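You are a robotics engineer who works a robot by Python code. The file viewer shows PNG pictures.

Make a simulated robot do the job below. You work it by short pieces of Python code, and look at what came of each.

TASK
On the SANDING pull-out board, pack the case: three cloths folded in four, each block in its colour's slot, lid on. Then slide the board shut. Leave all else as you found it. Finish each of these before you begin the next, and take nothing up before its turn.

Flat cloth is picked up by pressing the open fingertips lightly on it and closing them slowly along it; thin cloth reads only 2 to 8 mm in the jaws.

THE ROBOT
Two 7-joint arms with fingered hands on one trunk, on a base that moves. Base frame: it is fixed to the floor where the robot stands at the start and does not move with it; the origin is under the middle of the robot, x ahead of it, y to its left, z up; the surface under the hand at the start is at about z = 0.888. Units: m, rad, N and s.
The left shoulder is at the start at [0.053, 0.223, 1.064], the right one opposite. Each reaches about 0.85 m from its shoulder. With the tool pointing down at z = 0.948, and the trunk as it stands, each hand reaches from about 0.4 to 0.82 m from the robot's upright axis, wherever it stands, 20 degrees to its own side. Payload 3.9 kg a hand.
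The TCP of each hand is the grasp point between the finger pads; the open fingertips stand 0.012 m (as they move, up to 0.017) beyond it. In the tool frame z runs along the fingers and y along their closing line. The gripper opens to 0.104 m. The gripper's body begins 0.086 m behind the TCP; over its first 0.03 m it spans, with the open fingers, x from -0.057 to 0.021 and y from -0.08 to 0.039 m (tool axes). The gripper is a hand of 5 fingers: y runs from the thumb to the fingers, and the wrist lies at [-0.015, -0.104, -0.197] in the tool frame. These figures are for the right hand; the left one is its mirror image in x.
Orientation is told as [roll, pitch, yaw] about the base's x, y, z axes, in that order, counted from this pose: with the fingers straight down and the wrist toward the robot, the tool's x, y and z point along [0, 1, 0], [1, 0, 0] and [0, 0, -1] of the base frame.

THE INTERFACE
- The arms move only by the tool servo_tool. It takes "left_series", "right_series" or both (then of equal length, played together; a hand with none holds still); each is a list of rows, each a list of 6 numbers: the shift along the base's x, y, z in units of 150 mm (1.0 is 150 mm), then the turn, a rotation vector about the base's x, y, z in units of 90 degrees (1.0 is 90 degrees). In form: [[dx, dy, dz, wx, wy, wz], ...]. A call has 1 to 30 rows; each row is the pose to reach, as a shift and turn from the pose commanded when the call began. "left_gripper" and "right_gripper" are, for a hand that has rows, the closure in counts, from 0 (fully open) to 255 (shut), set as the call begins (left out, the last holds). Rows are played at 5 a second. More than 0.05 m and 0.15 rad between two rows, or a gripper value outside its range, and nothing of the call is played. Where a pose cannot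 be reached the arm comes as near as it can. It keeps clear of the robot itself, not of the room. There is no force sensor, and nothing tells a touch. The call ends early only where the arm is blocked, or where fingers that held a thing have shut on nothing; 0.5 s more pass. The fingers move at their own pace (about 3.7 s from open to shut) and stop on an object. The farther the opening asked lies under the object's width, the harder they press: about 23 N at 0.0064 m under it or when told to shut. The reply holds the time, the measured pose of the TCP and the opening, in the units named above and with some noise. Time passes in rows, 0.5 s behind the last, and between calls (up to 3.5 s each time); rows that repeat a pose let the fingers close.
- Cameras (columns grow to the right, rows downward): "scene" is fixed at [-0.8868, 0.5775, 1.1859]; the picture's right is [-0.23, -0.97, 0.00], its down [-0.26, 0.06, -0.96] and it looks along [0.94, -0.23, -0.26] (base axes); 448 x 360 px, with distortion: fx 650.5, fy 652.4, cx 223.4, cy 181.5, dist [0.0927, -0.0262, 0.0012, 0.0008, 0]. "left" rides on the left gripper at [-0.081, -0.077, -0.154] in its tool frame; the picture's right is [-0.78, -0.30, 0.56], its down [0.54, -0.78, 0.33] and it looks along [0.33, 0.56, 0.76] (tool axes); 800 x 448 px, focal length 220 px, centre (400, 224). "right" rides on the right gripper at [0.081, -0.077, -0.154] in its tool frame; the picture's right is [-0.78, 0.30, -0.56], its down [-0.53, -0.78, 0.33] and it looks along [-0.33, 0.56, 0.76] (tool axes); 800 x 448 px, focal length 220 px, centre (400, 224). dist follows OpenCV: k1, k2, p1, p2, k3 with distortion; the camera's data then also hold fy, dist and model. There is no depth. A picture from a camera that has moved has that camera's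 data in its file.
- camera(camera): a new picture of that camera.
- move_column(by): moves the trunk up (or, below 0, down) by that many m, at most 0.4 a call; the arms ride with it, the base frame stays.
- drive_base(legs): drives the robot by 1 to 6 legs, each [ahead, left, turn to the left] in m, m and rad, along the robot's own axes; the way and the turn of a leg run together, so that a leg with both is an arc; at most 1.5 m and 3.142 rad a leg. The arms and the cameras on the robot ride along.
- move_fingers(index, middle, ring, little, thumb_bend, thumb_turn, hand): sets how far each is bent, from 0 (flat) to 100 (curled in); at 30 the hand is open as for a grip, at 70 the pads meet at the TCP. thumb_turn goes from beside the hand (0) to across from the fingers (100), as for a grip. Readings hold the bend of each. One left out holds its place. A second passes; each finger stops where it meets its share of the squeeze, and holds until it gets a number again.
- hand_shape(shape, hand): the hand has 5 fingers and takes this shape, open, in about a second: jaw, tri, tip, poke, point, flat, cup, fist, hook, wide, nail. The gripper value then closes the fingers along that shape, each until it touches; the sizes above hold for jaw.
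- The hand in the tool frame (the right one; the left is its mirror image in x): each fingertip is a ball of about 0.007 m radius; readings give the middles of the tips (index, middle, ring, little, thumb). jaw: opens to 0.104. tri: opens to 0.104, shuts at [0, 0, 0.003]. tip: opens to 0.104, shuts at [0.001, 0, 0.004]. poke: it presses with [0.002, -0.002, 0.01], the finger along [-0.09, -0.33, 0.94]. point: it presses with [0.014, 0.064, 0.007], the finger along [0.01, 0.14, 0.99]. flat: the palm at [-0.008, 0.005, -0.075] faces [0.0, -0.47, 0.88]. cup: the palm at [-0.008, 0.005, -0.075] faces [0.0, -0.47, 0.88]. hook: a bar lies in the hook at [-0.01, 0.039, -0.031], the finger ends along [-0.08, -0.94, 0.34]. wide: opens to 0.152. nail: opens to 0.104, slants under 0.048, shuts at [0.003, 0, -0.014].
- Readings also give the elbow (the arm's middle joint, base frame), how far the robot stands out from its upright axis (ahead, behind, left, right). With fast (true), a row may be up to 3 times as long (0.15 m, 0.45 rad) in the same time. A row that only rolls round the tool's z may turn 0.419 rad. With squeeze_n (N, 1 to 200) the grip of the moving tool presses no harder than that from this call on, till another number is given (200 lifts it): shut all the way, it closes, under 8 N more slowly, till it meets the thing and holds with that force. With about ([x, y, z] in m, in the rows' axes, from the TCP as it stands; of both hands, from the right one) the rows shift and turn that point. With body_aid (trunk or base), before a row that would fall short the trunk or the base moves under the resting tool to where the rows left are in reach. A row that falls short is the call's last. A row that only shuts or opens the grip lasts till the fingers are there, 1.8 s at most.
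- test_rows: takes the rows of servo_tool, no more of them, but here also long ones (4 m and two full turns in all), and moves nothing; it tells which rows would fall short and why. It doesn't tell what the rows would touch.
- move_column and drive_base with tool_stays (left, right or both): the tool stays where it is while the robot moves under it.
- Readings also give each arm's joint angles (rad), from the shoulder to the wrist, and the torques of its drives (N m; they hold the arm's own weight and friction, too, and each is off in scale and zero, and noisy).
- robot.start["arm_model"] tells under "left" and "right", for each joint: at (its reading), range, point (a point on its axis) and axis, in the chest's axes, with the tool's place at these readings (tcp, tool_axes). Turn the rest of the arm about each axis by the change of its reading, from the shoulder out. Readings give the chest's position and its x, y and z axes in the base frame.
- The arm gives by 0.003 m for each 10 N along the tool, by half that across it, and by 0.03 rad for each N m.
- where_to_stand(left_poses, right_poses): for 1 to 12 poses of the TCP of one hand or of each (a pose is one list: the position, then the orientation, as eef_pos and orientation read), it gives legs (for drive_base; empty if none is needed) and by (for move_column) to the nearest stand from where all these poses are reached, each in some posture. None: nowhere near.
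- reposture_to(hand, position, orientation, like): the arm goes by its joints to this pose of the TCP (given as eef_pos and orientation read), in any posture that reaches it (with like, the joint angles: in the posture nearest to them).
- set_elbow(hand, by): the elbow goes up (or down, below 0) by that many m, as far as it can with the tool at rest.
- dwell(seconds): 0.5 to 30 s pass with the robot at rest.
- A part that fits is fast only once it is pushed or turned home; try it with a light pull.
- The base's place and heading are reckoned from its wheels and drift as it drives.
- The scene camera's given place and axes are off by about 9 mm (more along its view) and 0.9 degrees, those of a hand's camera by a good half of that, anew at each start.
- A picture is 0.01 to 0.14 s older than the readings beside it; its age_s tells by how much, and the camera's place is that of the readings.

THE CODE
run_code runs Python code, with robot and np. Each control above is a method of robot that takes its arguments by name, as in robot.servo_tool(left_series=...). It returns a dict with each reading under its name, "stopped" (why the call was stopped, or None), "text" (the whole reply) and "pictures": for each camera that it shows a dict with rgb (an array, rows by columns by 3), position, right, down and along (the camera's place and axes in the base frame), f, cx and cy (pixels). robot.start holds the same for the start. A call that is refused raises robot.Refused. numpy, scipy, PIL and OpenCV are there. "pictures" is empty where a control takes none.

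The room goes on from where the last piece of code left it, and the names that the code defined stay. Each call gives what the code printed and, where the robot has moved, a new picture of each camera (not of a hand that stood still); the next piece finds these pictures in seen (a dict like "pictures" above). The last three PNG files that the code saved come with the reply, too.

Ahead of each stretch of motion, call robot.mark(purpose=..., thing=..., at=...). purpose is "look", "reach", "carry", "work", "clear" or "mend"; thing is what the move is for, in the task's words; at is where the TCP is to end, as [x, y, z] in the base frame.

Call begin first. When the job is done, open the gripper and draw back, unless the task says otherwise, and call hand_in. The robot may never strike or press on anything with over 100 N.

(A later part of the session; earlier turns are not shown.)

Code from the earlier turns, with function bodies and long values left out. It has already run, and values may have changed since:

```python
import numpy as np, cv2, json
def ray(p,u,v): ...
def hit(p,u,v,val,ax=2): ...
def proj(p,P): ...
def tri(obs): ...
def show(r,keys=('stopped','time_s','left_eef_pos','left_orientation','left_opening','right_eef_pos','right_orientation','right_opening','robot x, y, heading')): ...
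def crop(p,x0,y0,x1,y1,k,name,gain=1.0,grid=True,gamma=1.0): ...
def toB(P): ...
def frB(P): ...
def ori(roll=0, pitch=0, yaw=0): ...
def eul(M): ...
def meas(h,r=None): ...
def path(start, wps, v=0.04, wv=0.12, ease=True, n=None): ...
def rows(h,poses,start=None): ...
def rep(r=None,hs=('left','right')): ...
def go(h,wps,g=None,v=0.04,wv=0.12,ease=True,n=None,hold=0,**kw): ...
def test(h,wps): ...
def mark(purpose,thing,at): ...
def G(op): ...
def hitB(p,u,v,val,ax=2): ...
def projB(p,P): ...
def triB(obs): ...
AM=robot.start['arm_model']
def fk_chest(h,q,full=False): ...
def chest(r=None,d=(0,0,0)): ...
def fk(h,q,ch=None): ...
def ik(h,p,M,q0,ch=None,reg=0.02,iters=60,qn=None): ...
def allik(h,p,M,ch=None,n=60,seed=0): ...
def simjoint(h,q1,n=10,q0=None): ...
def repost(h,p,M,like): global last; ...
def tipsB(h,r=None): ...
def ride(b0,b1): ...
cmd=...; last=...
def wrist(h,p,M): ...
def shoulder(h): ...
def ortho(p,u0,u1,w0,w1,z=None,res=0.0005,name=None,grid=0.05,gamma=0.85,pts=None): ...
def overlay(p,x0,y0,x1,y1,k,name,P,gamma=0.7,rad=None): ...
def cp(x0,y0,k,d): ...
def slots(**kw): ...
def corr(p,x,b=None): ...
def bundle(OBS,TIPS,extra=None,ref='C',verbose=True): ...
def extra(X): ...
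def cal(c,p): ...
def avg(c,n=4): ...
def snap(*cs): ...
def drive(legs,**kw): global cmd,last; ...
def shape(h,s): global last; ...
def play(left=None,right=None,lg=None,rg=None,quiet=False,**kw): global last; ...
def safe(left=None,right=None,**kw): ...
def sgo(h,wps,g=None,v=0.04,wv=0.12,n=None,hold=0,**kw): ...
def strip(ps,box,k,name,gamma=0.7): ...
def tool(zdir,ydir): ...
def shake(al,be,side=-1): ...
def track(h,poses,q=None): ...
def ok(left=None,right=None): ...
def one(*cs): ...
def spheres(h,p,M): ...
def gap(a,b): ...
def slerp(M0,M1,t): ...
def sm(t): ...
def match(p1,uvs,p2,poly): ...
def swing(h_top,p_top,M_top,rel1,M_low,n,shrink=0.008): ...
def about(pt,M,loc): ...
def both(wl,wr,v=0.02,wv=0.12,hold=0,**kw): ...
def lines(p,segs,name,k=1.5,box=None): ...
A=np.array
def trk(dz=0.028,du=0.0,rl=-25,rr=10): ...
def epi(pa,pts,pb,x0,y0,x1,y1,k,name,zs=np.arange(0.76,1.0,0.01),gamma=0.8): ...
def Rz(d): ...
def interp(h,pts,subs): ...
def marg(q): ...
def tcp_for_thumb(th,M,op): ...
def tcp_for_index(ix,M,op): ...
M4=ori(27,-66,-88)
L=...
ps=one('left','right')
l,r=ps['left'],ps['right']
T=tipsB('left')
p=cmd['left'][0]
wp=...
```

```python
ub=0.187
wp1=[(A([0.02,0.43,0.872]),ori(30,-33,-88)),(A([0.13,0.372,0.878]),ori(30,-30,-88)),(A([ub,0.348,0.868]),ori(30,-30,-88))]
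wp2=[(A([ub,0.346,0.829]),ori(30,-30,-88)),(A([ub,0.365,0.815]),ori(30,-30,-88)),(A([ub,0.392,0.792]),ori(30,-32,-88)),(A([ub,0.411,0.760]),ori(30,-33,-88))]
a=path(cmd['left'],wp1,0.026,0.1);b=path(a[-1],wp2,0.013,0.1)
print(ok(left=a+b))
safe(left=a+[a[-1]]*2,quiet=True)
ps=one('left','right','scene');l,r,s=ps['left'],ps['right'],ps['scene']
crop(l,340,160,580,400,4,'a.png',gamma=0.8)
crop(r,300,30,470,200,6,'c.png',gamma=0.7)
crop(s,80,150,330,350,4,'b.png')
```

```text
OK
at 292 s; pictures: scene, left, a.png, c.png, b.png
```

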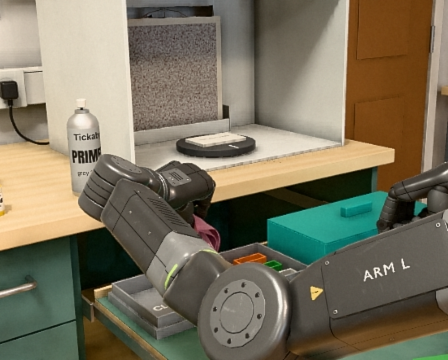

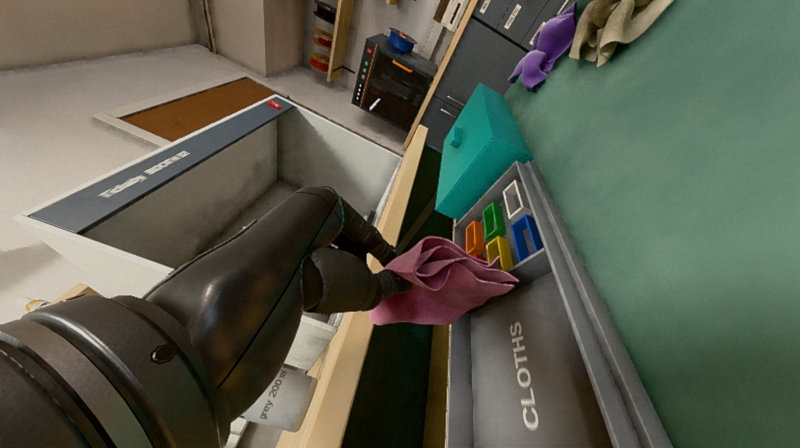

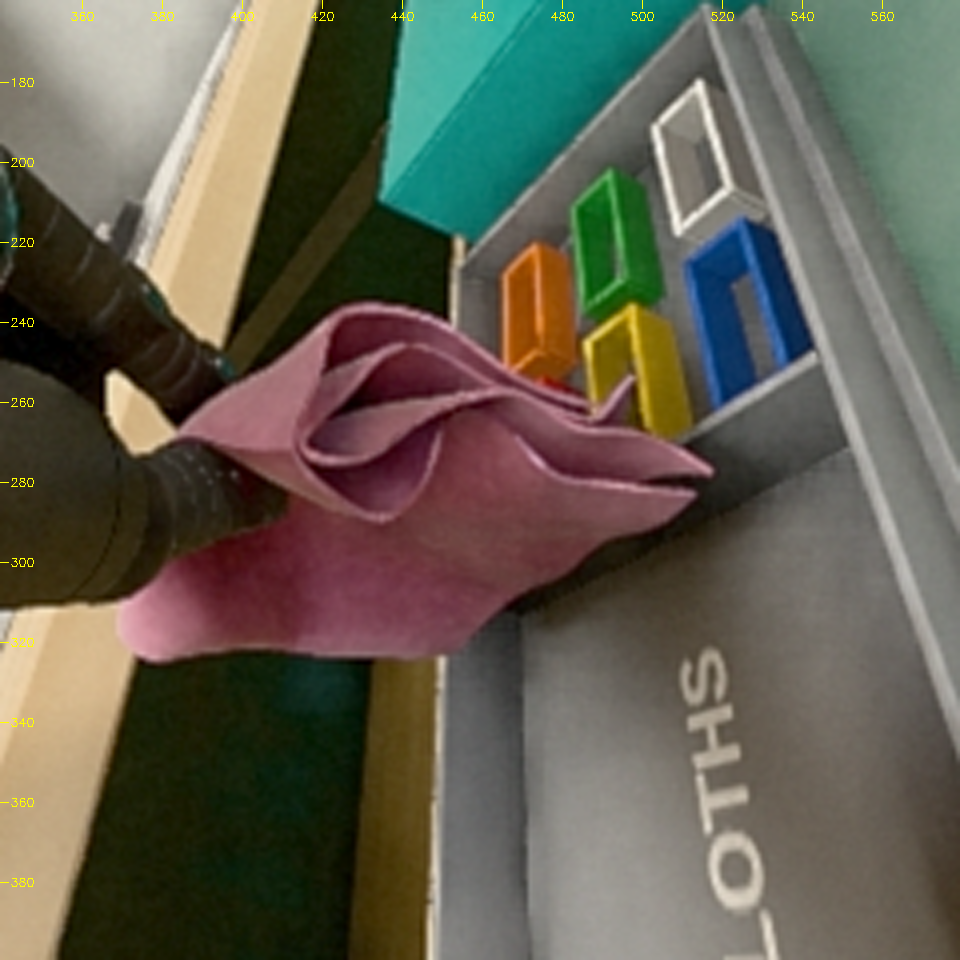

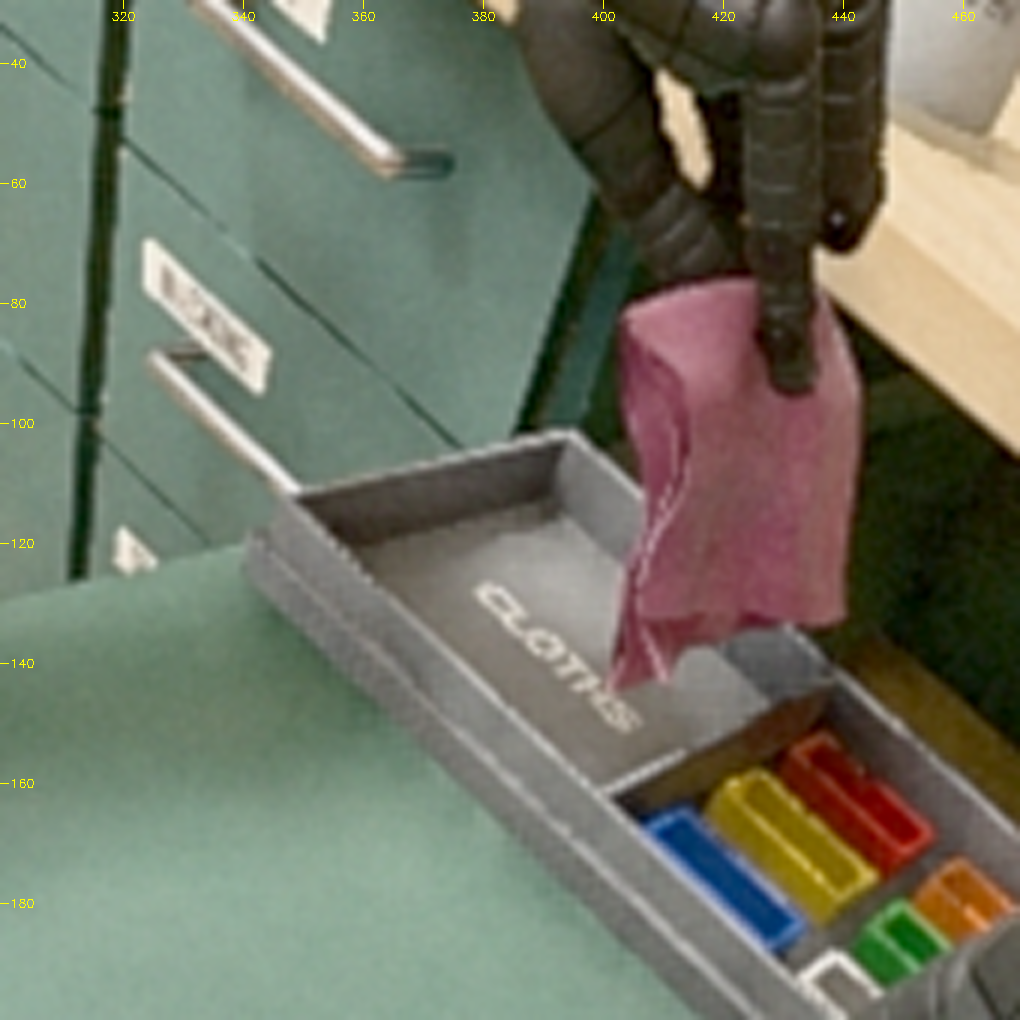

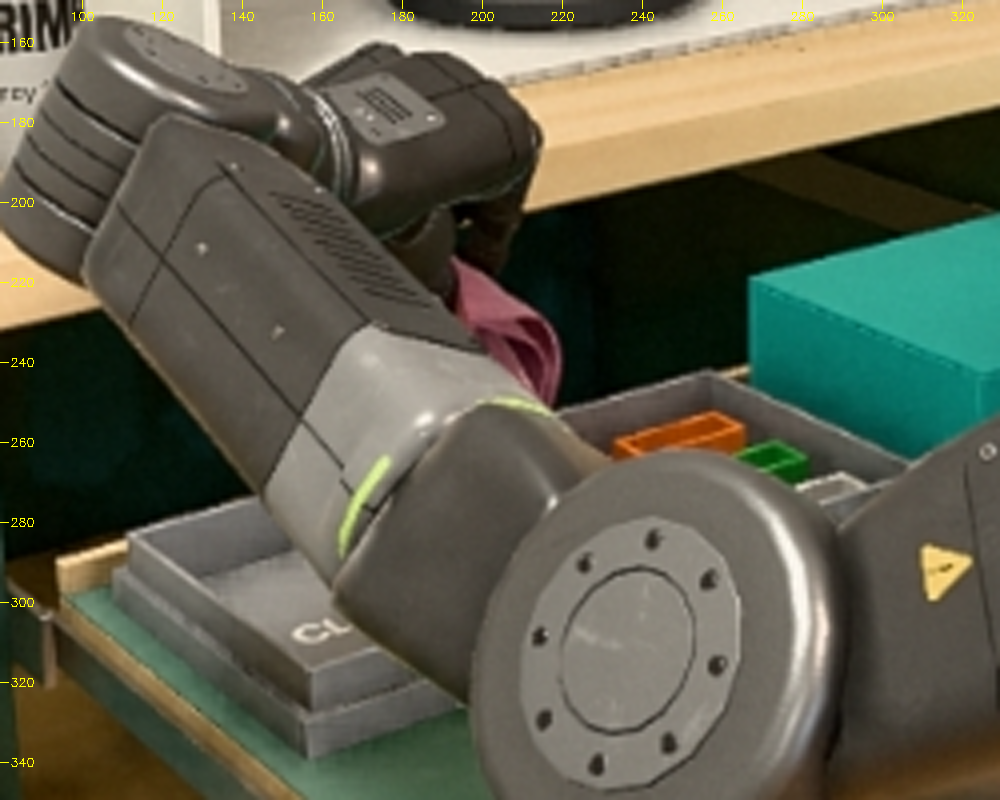

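```python
for k,a,b in [('near bot',(517,277),(410,143)),('near bot2',(513,283),(402,144)),('far bot',(453,323),(440,133))]:
    X,e=triB([(l,*a),(r,*b)]);print(k,X.round(4),e)
wp2=[(A([ub,0.344,0.830]),ori(30,-30,-88)),(A([ub,0.370,0.820]),ori(30,-30,-88)),(A([ub,0.396,0.796]),ori(30,-32,-88)),(A([ub,0.411,0.760]),ori(30,-33,-88))]
sgo('left',wp2,v=0.012,wv=0.1)
ps=one('left','right','scene');l,r,s=ps['left'],ps['right'],ps['scene']
crop(l,340,160,580,400,4,'a.png',gamma=0.7)
crop(r,320,60,470,200,7,'c.png',gamma=0.7)
```

```text
near bot [0.16   0.3227 0.778 ] [11.6  4.9]
near bot2 [0.1572 0.331  0.7757] [1.4 0.6]
far bot [0.2835 0.3221 0.7643] [8.2 4.8]
t 295.6 stopped: None
  left [0.1868 0.4105 0.7592] [ 29.9 -33.  -87.9] open 0.0 err [-0.2 -0.5 -0.8] elbow [-0.19   0.502  0.917] 
     q [1.133, 0.442, -0.307, 0.433, 1.845, -1.354, -2.122] tq [27.48, 2.36, 2.95, 7.2, 0.96, -0.14, -0.02]
at 296 s; pictures: scene, left, a.png, c.png
```

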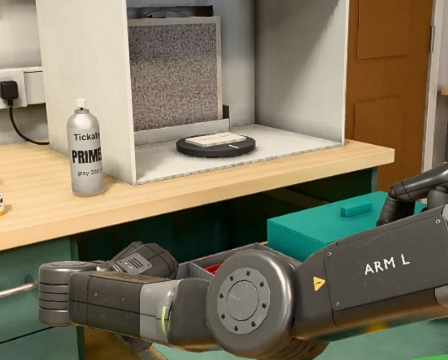

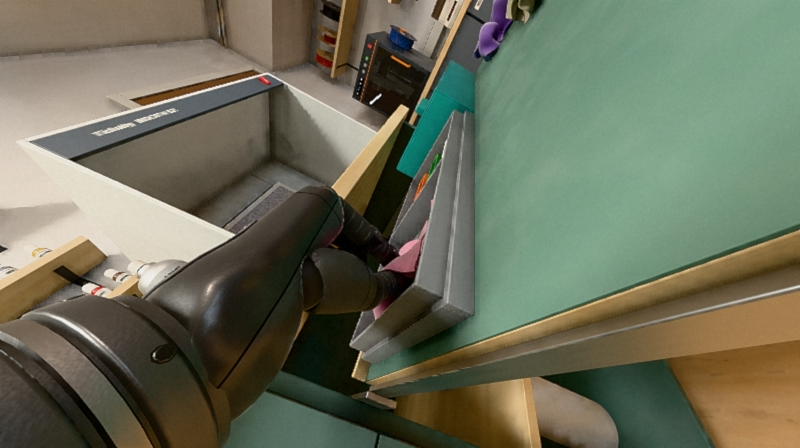

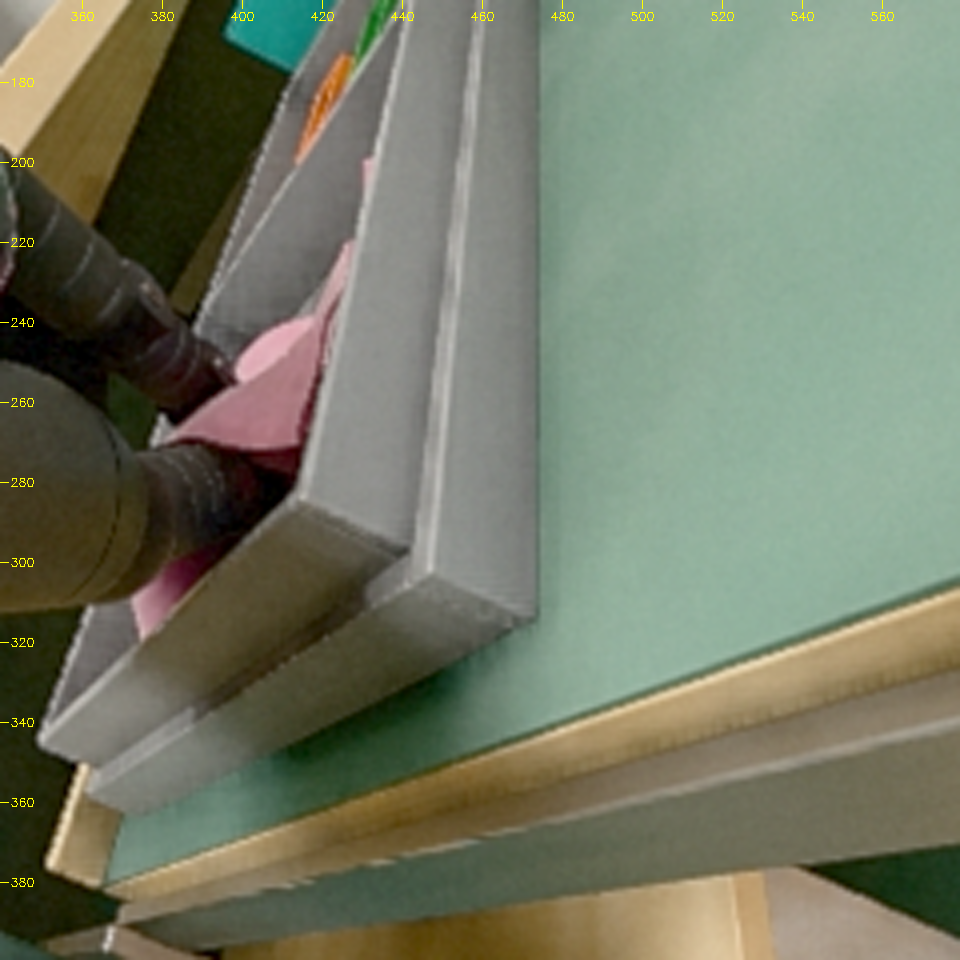

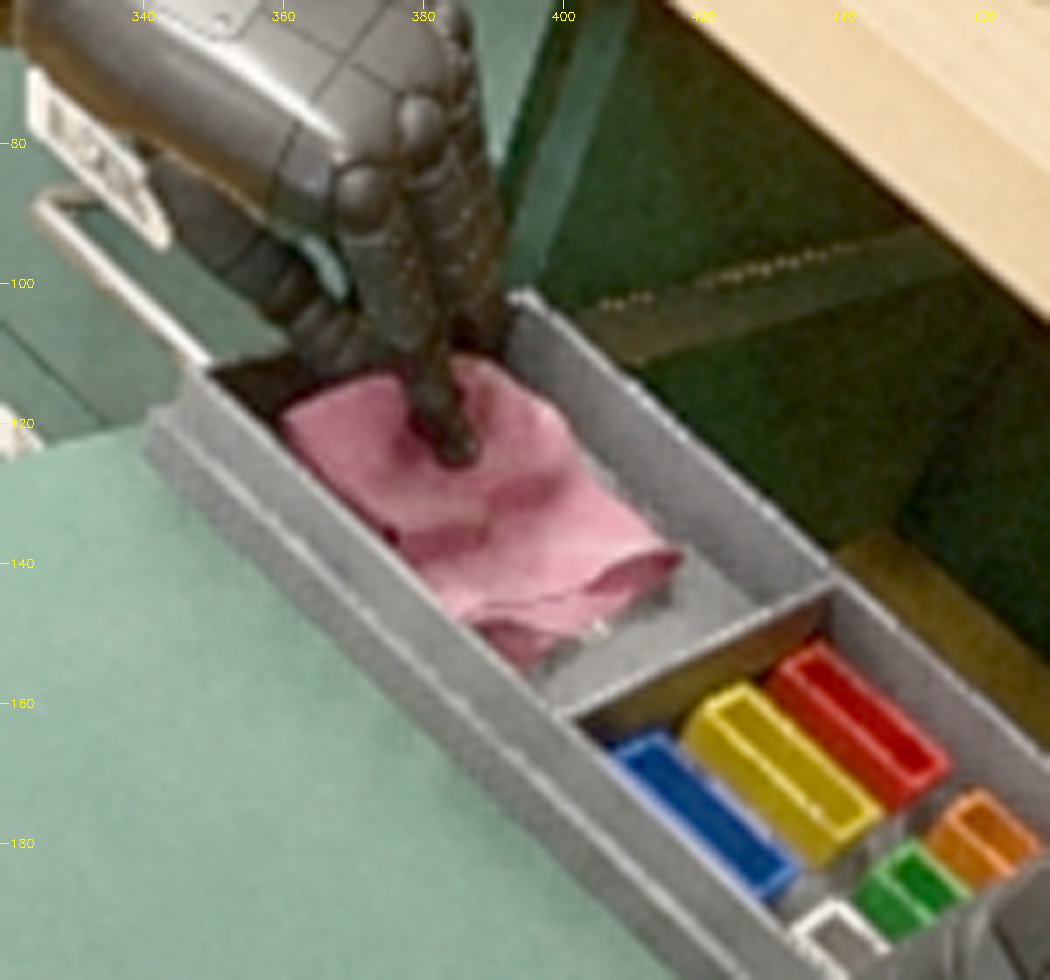

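```python
mark('clear','pink cloth',[0.09,0.36,0.89])
p0,M0=cmd['left']
L=[(p0+A([0,-0.002,-0.002]),M0),(p0+A([0,-0.004,-0.003]),M0),(p0+A([0,-0.005,-0.003]),M0)]
L+=path(L[-1],[(p0+A([-0.006,0.012,0.018]),M0),(p0+A([-0.015,0.022,0.05]),ori(28,-28,-85)),(A([0.10,0.39,0.89]),ori(12,-10,-60))],0.016,0.11)
safe(left=L,lg=G(0.02))
ps=snap();l,r,s=ps['left'],ps['right'],ps['scene']
crop(l,200,100,600,448,3,'a.png',gamma=0.8)
crop(r,320,60,470,200,7,'c.png',gamma=0.7)
crop(r,380,290,530,440,7,'b.png',gamma=0.9)
```

```text
t 299.3 stopped: None
  left [0.1    0.3899 0.8894] [ 12.2 -10.1 -60.1] open 0.0189 err [-0.  -0.1 -0.6] elbow [-0.251  0.598  0.944] 
     q [1.093, 0.819, -0.6, 1.574, 1.407, -1.216, -0.641] tq [22.85, 3.32, 8.15, 3.54, 0.41, 0.54, -0.07]
at 299 s; pictures: scene, left, a.png, c.png, b.png
```

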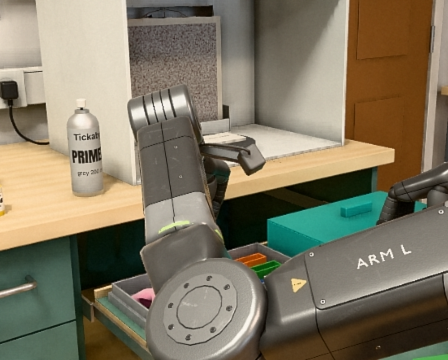

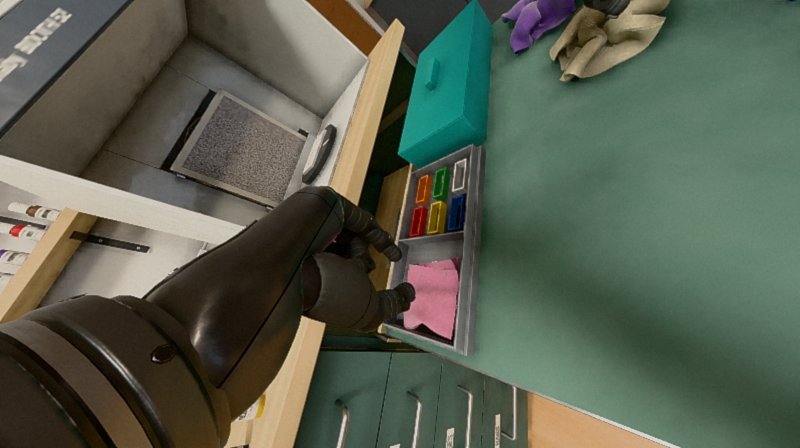

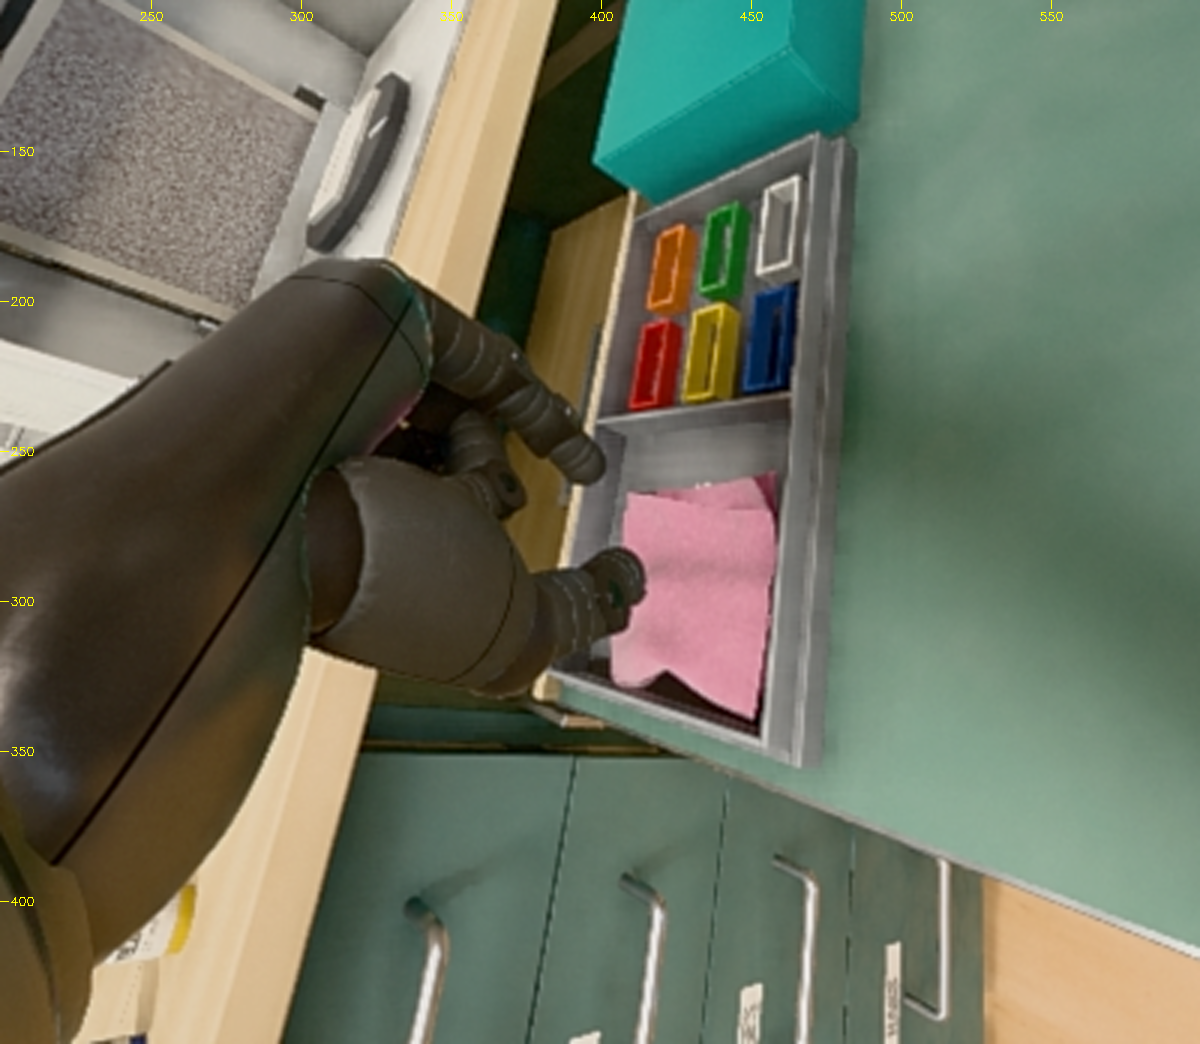

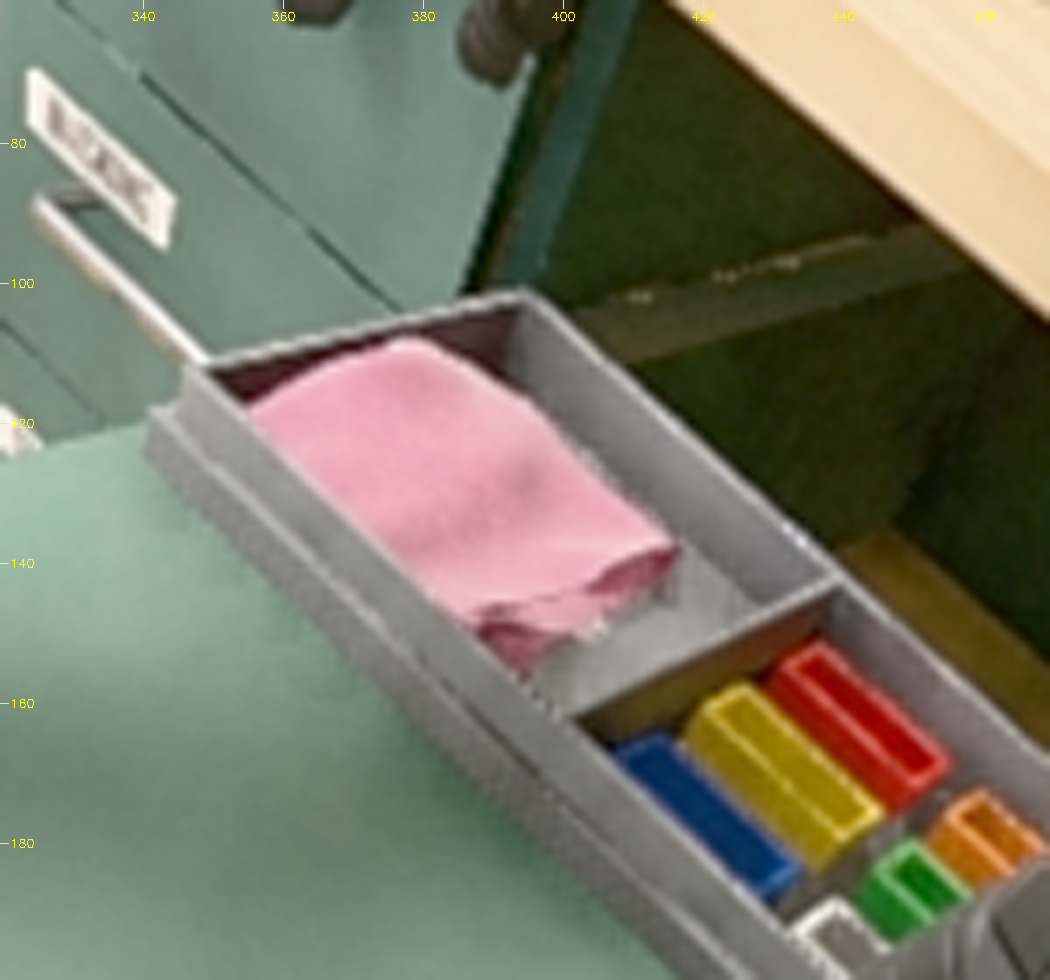

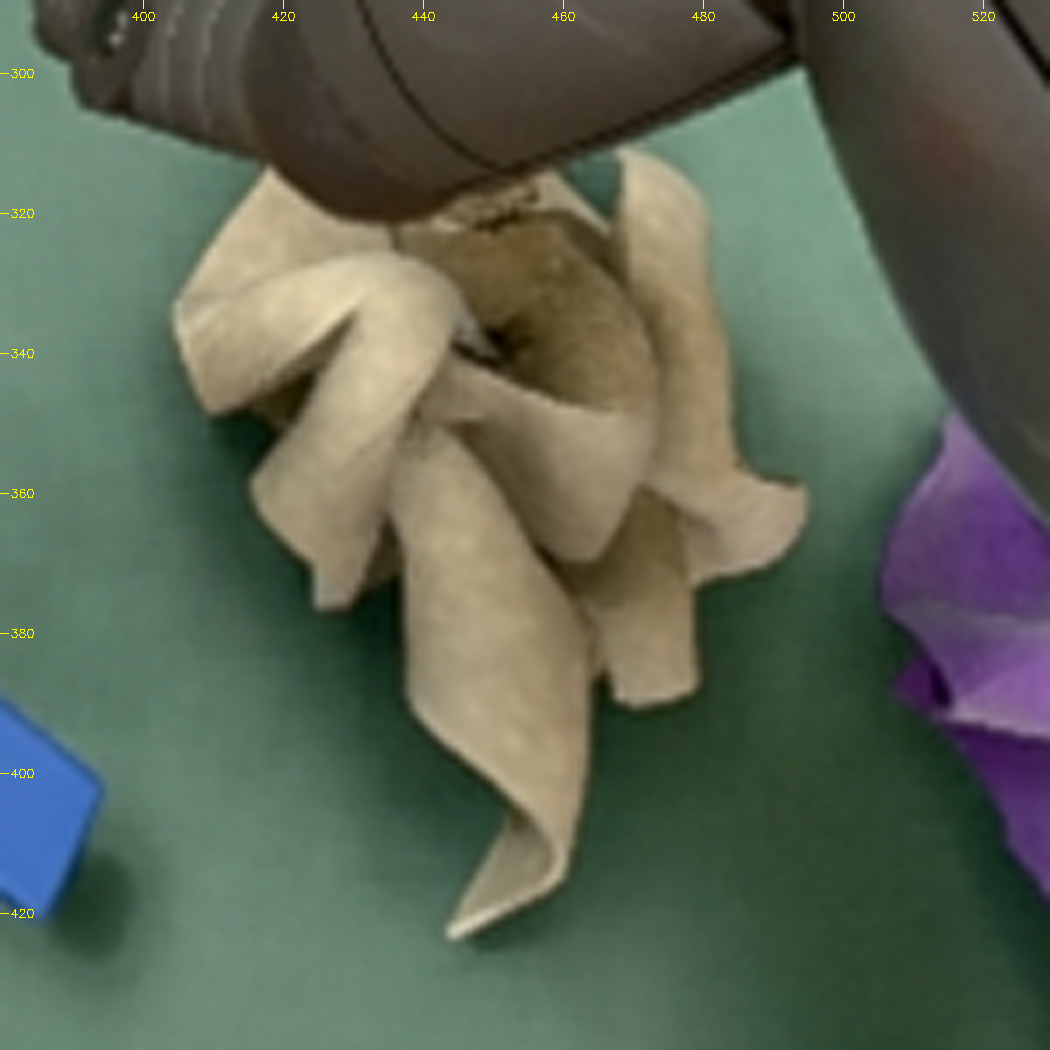

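```python
r_old=r
for z in (0.735,0.745,0.755,0.765): print(z,hitB(r,444,423.5,z,2).round(3),hitB(r,460,414,z,2).round(3),projB(l,hitB(r,444,423.5,z,2)).round(0))
mark('reach','beige cloth',[-0.09,0.0,0.76])
Lw=[(A([0.0,0.27,0.86]),ori(-20,-5,-35))];Rw=[(A([-0.075,0.02,0.835]),ori(12,-5,15))]
both(Lw,Rw,v=0.03,wv=0.11)
ps=snap();l,r,s=ps['left'],ps['right'],ps['scene']
crop(l,430,40,680,240,5,'a.png',gamma=0.9)
crop(r,250,120,500,400,4,'b.png',gamma=0.9)
crop(s,348,240,448,340,8,'c.png')
```

```text
0.735 [-0.1    0.017  0.735] [-0.081  0.006  0.735] [[678. -31.]]
0.745 [-0.103  0.023  0.745] [-0.084  0.012  0.745] [[683. -40.]]
0.755 [-0.105  0.028  0.755] [-0.087  0.017  0.755] [[688. -50.]]
0.765 [-0.108  0.034  0.765] [-0.091  0.023  0.765] [[694. -61.]]
t 302.1 stopped: None
  left [-0.0002  0.2688  0.86  ] [-19.7  -4.9 -35. ] open 0.0189 err [-0.2 -1.2  0. ] elbow [-0.262  0.584  0.906] 
     q [0.944, 0.759, -0.63, 1.899, 1.29, -1.246, 0.283] tq [19.37, 3.51, 8.03, 3.45, 0.27, 0.61, -0.11]
  right [-0.0753  0.02    0.8346] [12. -5. 15.] open 0.03 err [-0.3 -0.  -0.4] elbow [-0.272 -0.352  1.045] 
     q [1.613, 1.042, -1.658, 2.358, 0.771, -1.009, 1.337] tq [8.45, 0.35, 3.99, 1.1, -0.65, 0.37, -0.18]
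at 302 s; pictures: scene, right, left, a.png, b.png, c.png
```

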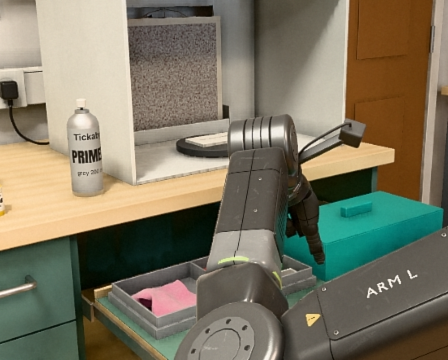

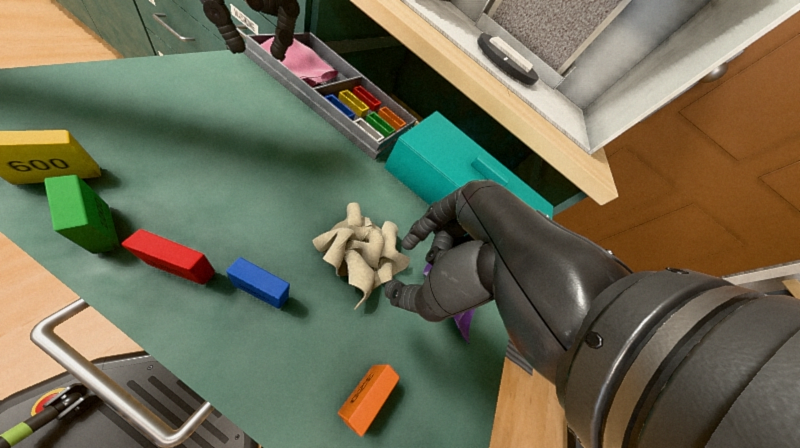

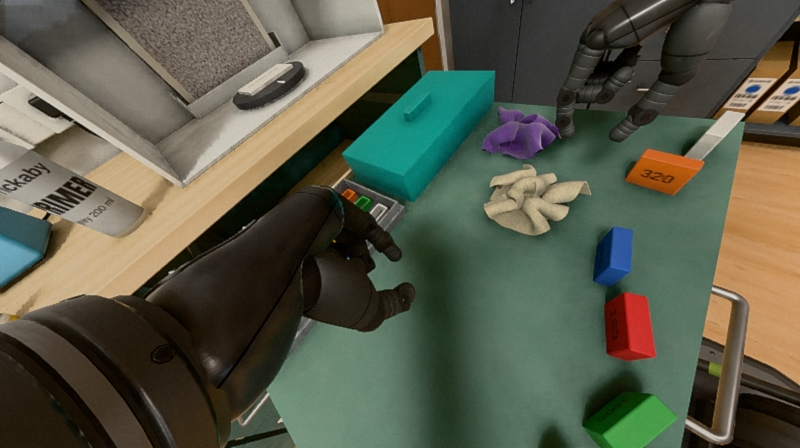

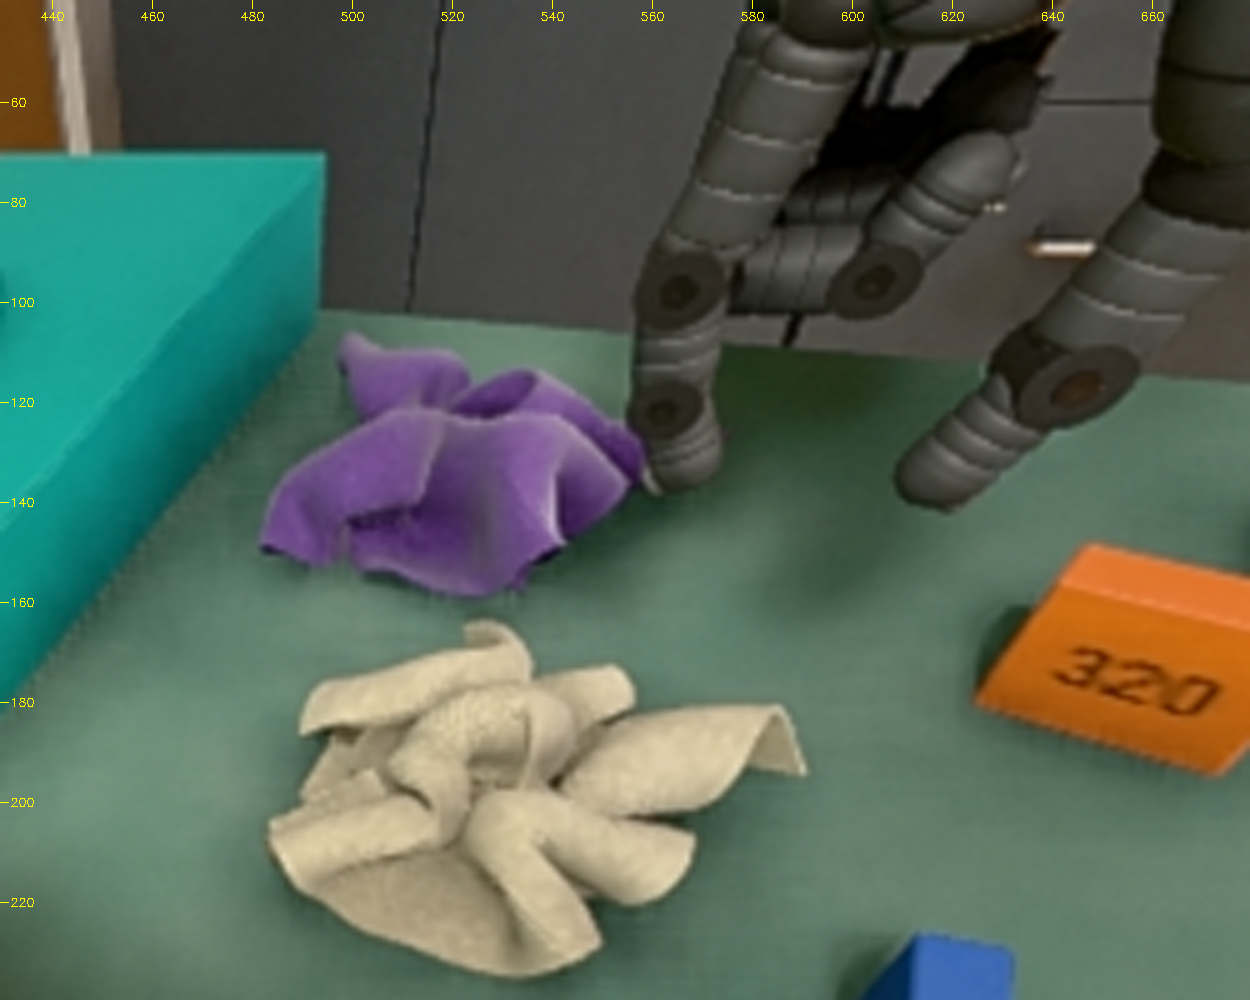

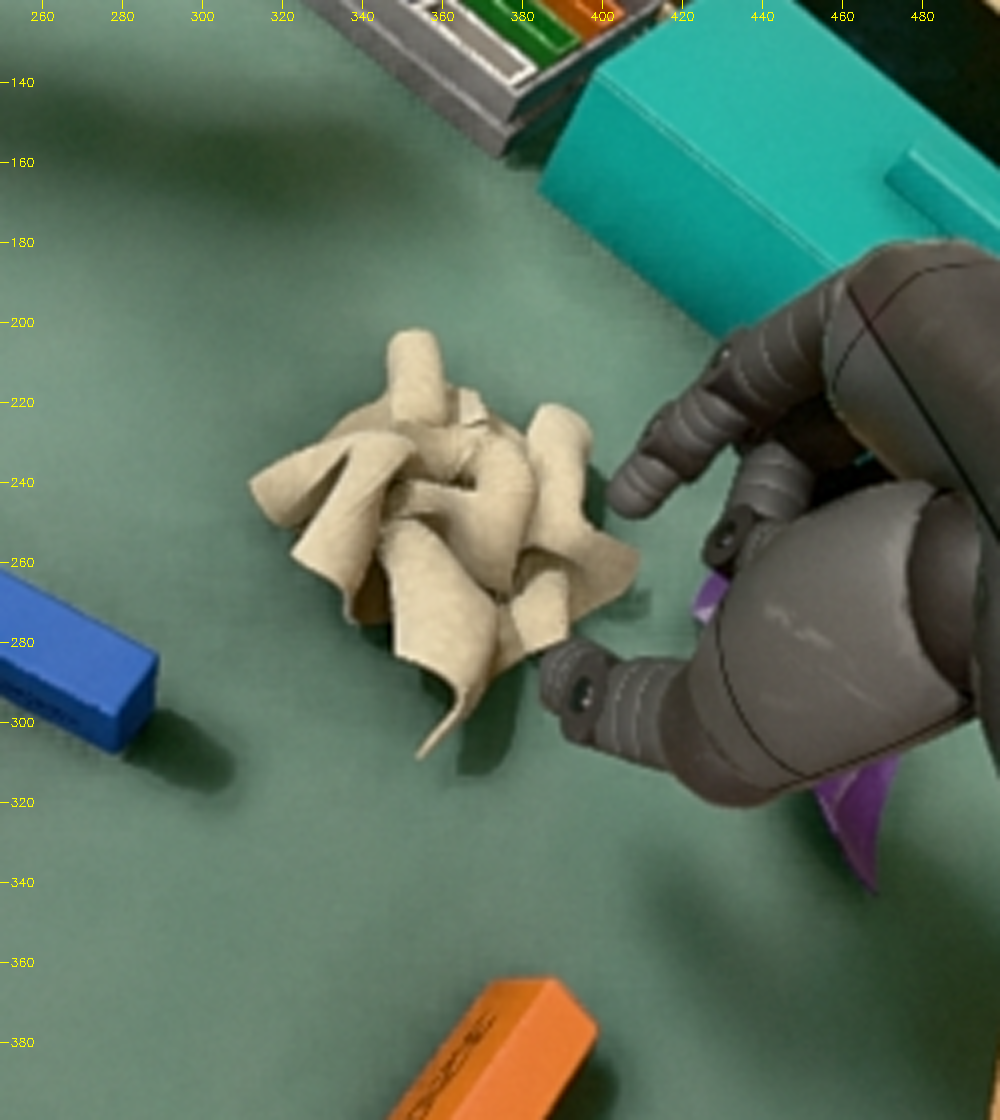

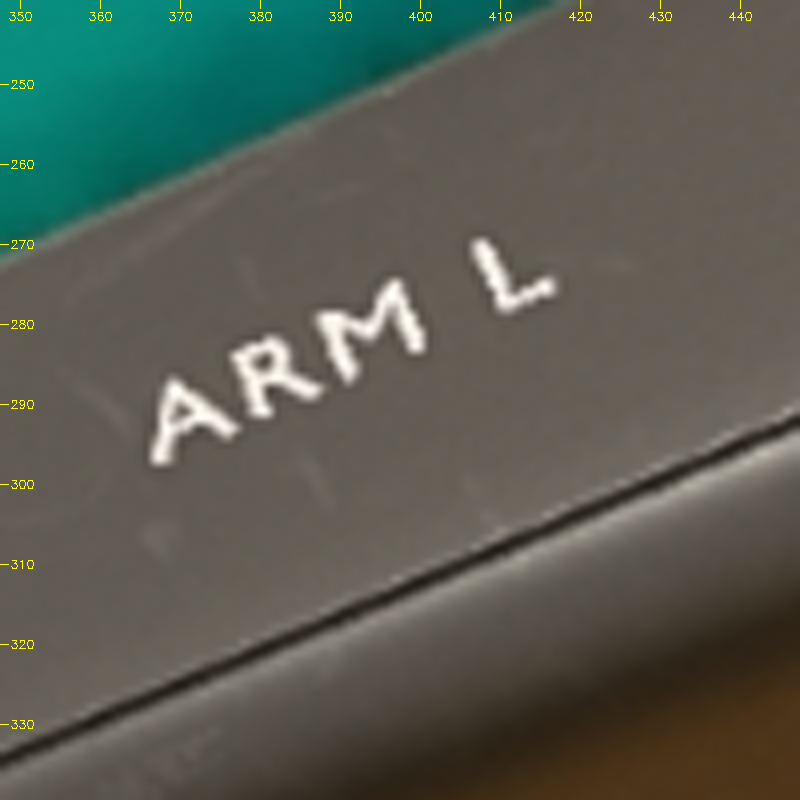

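```python
for k,ob in {'tip':[(l,590.5,194),(r,354,309),(r_old,444,423.5)],'top':[(l,585,181),(r,366,297),(r_old,460,413)],'edge1':[(l,570,200),(r,348,283),(r_old,438,389)],'low':[(l,577,193),(r,371,289),(r_old,453,405)]}.items():
    X,e=triB(ob);print(k,X.round(4),e)
ortho(r,-0.2,0.06,-0.12,0.16,z=0.75,name='b.png',grid=0.05,res=0.0003)
crop(l,545,165,605,215,16,'a.png');crop(r,335,260,395,320,14,'c.png')
```

```text
tip [-0.1021  0.0232  0.7448] [1.  0.7 1.1]
top [-0.0895  0.0222  0.7631] [0.7 1.1 0.5]
edge1 [-0.0847  0.0467  0.7488] [1.1 1.  0.3]
low [-0.0821  0.0245  0.748 ] [4.9 7.2 2.2]
at 302 s; pictures: b.png, a.png, c.png
```

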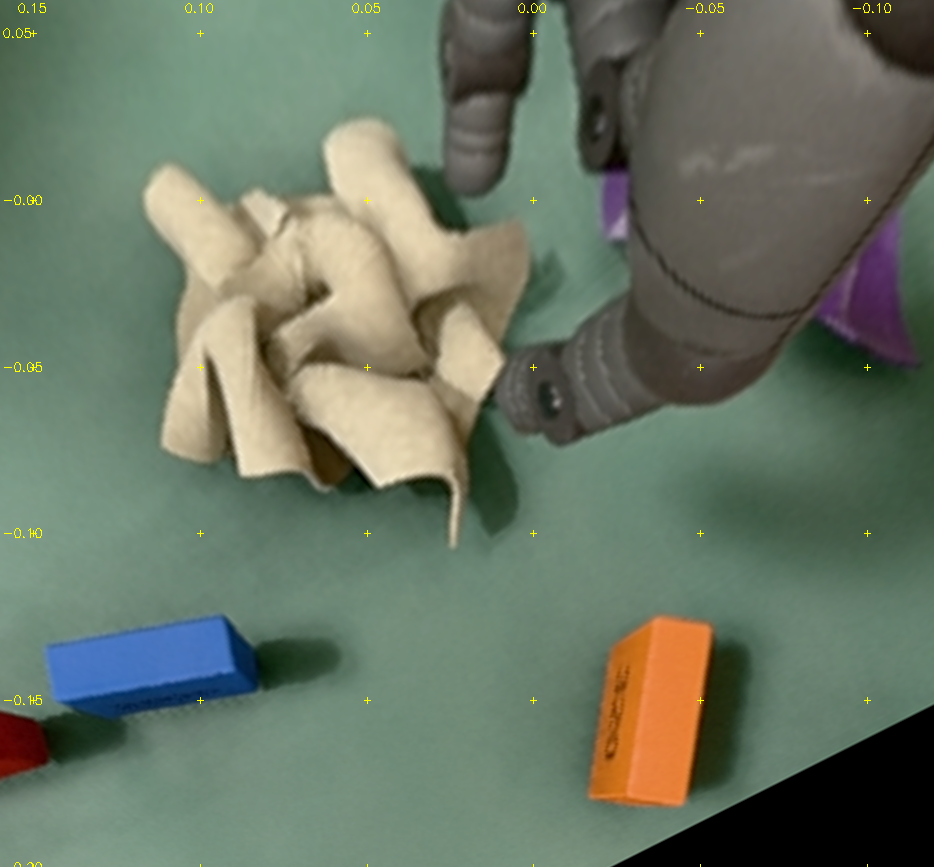

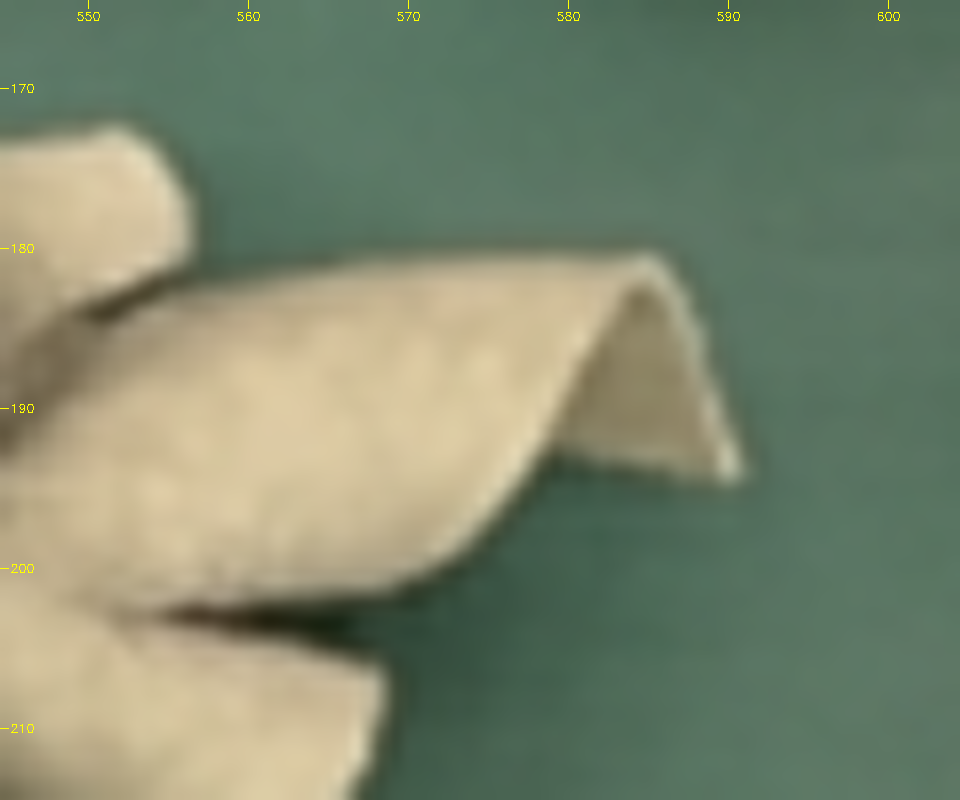

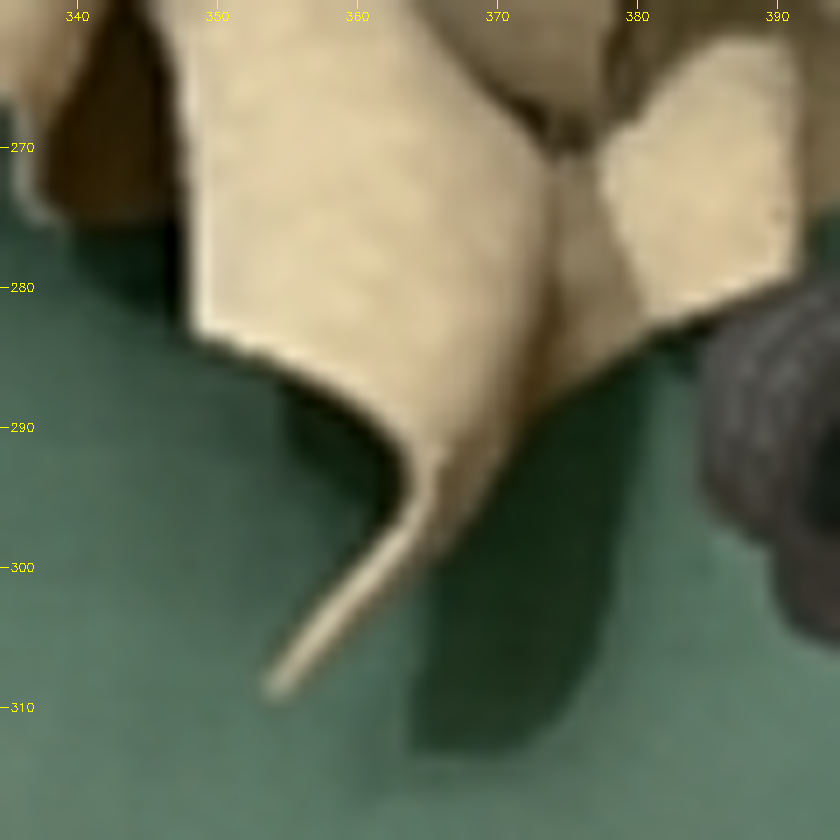

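```python
qR=np.array(last['right_joint angles']);loR,hiR=np.array(AM['right']['range']).T
tg=A([-0.088,0.023,0.7495])
BL={'orange':([-0.155,-0.04],0.03),'blue':([-0.142,0.11],0.03)}
for al,be in [(0,68),(10,68),(20,68),(30,68),(20,78),(30,80)]:
    M=shake(al,be);ps_=path(cmd['right'],[(tg-0.05*M[:,2],M),(tg,M)],0.03,0.1)
    q,e=track('right',ps_,qR.copy())
    low=[(tg+M@A(c)).round(3).tolist() for c in [(-0.05,0.02,-0.06)]]
    print(al,be,q,e,ok(right=ps_)[:90],low)
```

```text
0 68 [ 1.31  0.43 -1.61  2.    0.77 -1.98  2.97] 0.0931 right hand would fall short: row 15, 16, 17, 18, 19, 20, 21 (row 15: joint 6, 7 at its end [[-0.157, 0.003, 0.786]]
10 68 [ 1.36  0.45 -1.69  2.08  0.74 -1.98  2.97] 0.0576 right hand would fall short: row 15, 16, 17, 18, 19, 20 (row 15: joint 6, 7 at its end (1  [[-0.152, -0.009, 0.786]]
20 68 [ 1.42  0.47 -1.78  2.17  0.69 -1.98  2.97] 0.0221 right hand would fall short: row 15, 16, 17, 18 (row 15: joint 6, 7 at its end (1 is at th [[-0.146, -0.019, 0.786]]
30 68 [ 1.52  0.49 -1.91  2.24  0.66 -1.9   2.97] 0.0 OK [[-0.138, -0.029, 0.786]]
20 78 [ 1.53  0.41 -1.82  2.08  0.94 -1.98  2.97] 0.0022 OK [[-0.139, -0.017, 0.798]]
30 80 [ 1.59  0.43 -1.89  2.13  0.91 -1.89  2.84] 0.0 OK [[-0.13, -0.024, 0.8]]
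at 302 s; pictures: scene
```

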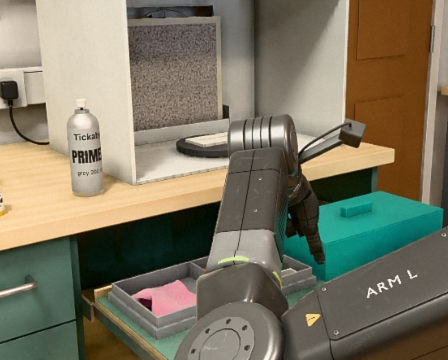

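```python
M=shake(30,76);tg=A([-0.087,0.0225,0.7495])
mark('reach','beige cloth',tg)
sgo('right',[(tg-0.04*M[:,2],M),(tg,M)],g=G(0.02),v=0.013,wv=0.12)
ps=one('left','right');l,r=ps['left'],ps['right']
T=tipsB('right');print(T[[0,4]].round(4))
overlay(r,340,210,460,330,8,'a.png',T[[0,4]],rad=0.007)
overlay(l,540,140,640,230,10,'b.png',T[[0,4]],rad=0.007)
```

```text
t 305.5 stopped: None
  right [-0.0863  0.0235  0.7499] [ 14.   -0.2 -60. ] open 0.0211 err [0.7 1.  0.4] elbow [-0.163 -0.214  0.991] 
     q [1.482, 0.48, -1.799, 2.173, 0.764, -1.958, 2.815] tq [9.93, -0.01, 3.29, 2.79, -0.58, -0.69, -0.13]
[[-0.0756  0.0087  0.7463]
 [-0.0945  0.0394  0.7465]]
at 305 s; pictures: scene, right, a.png, b.png
```

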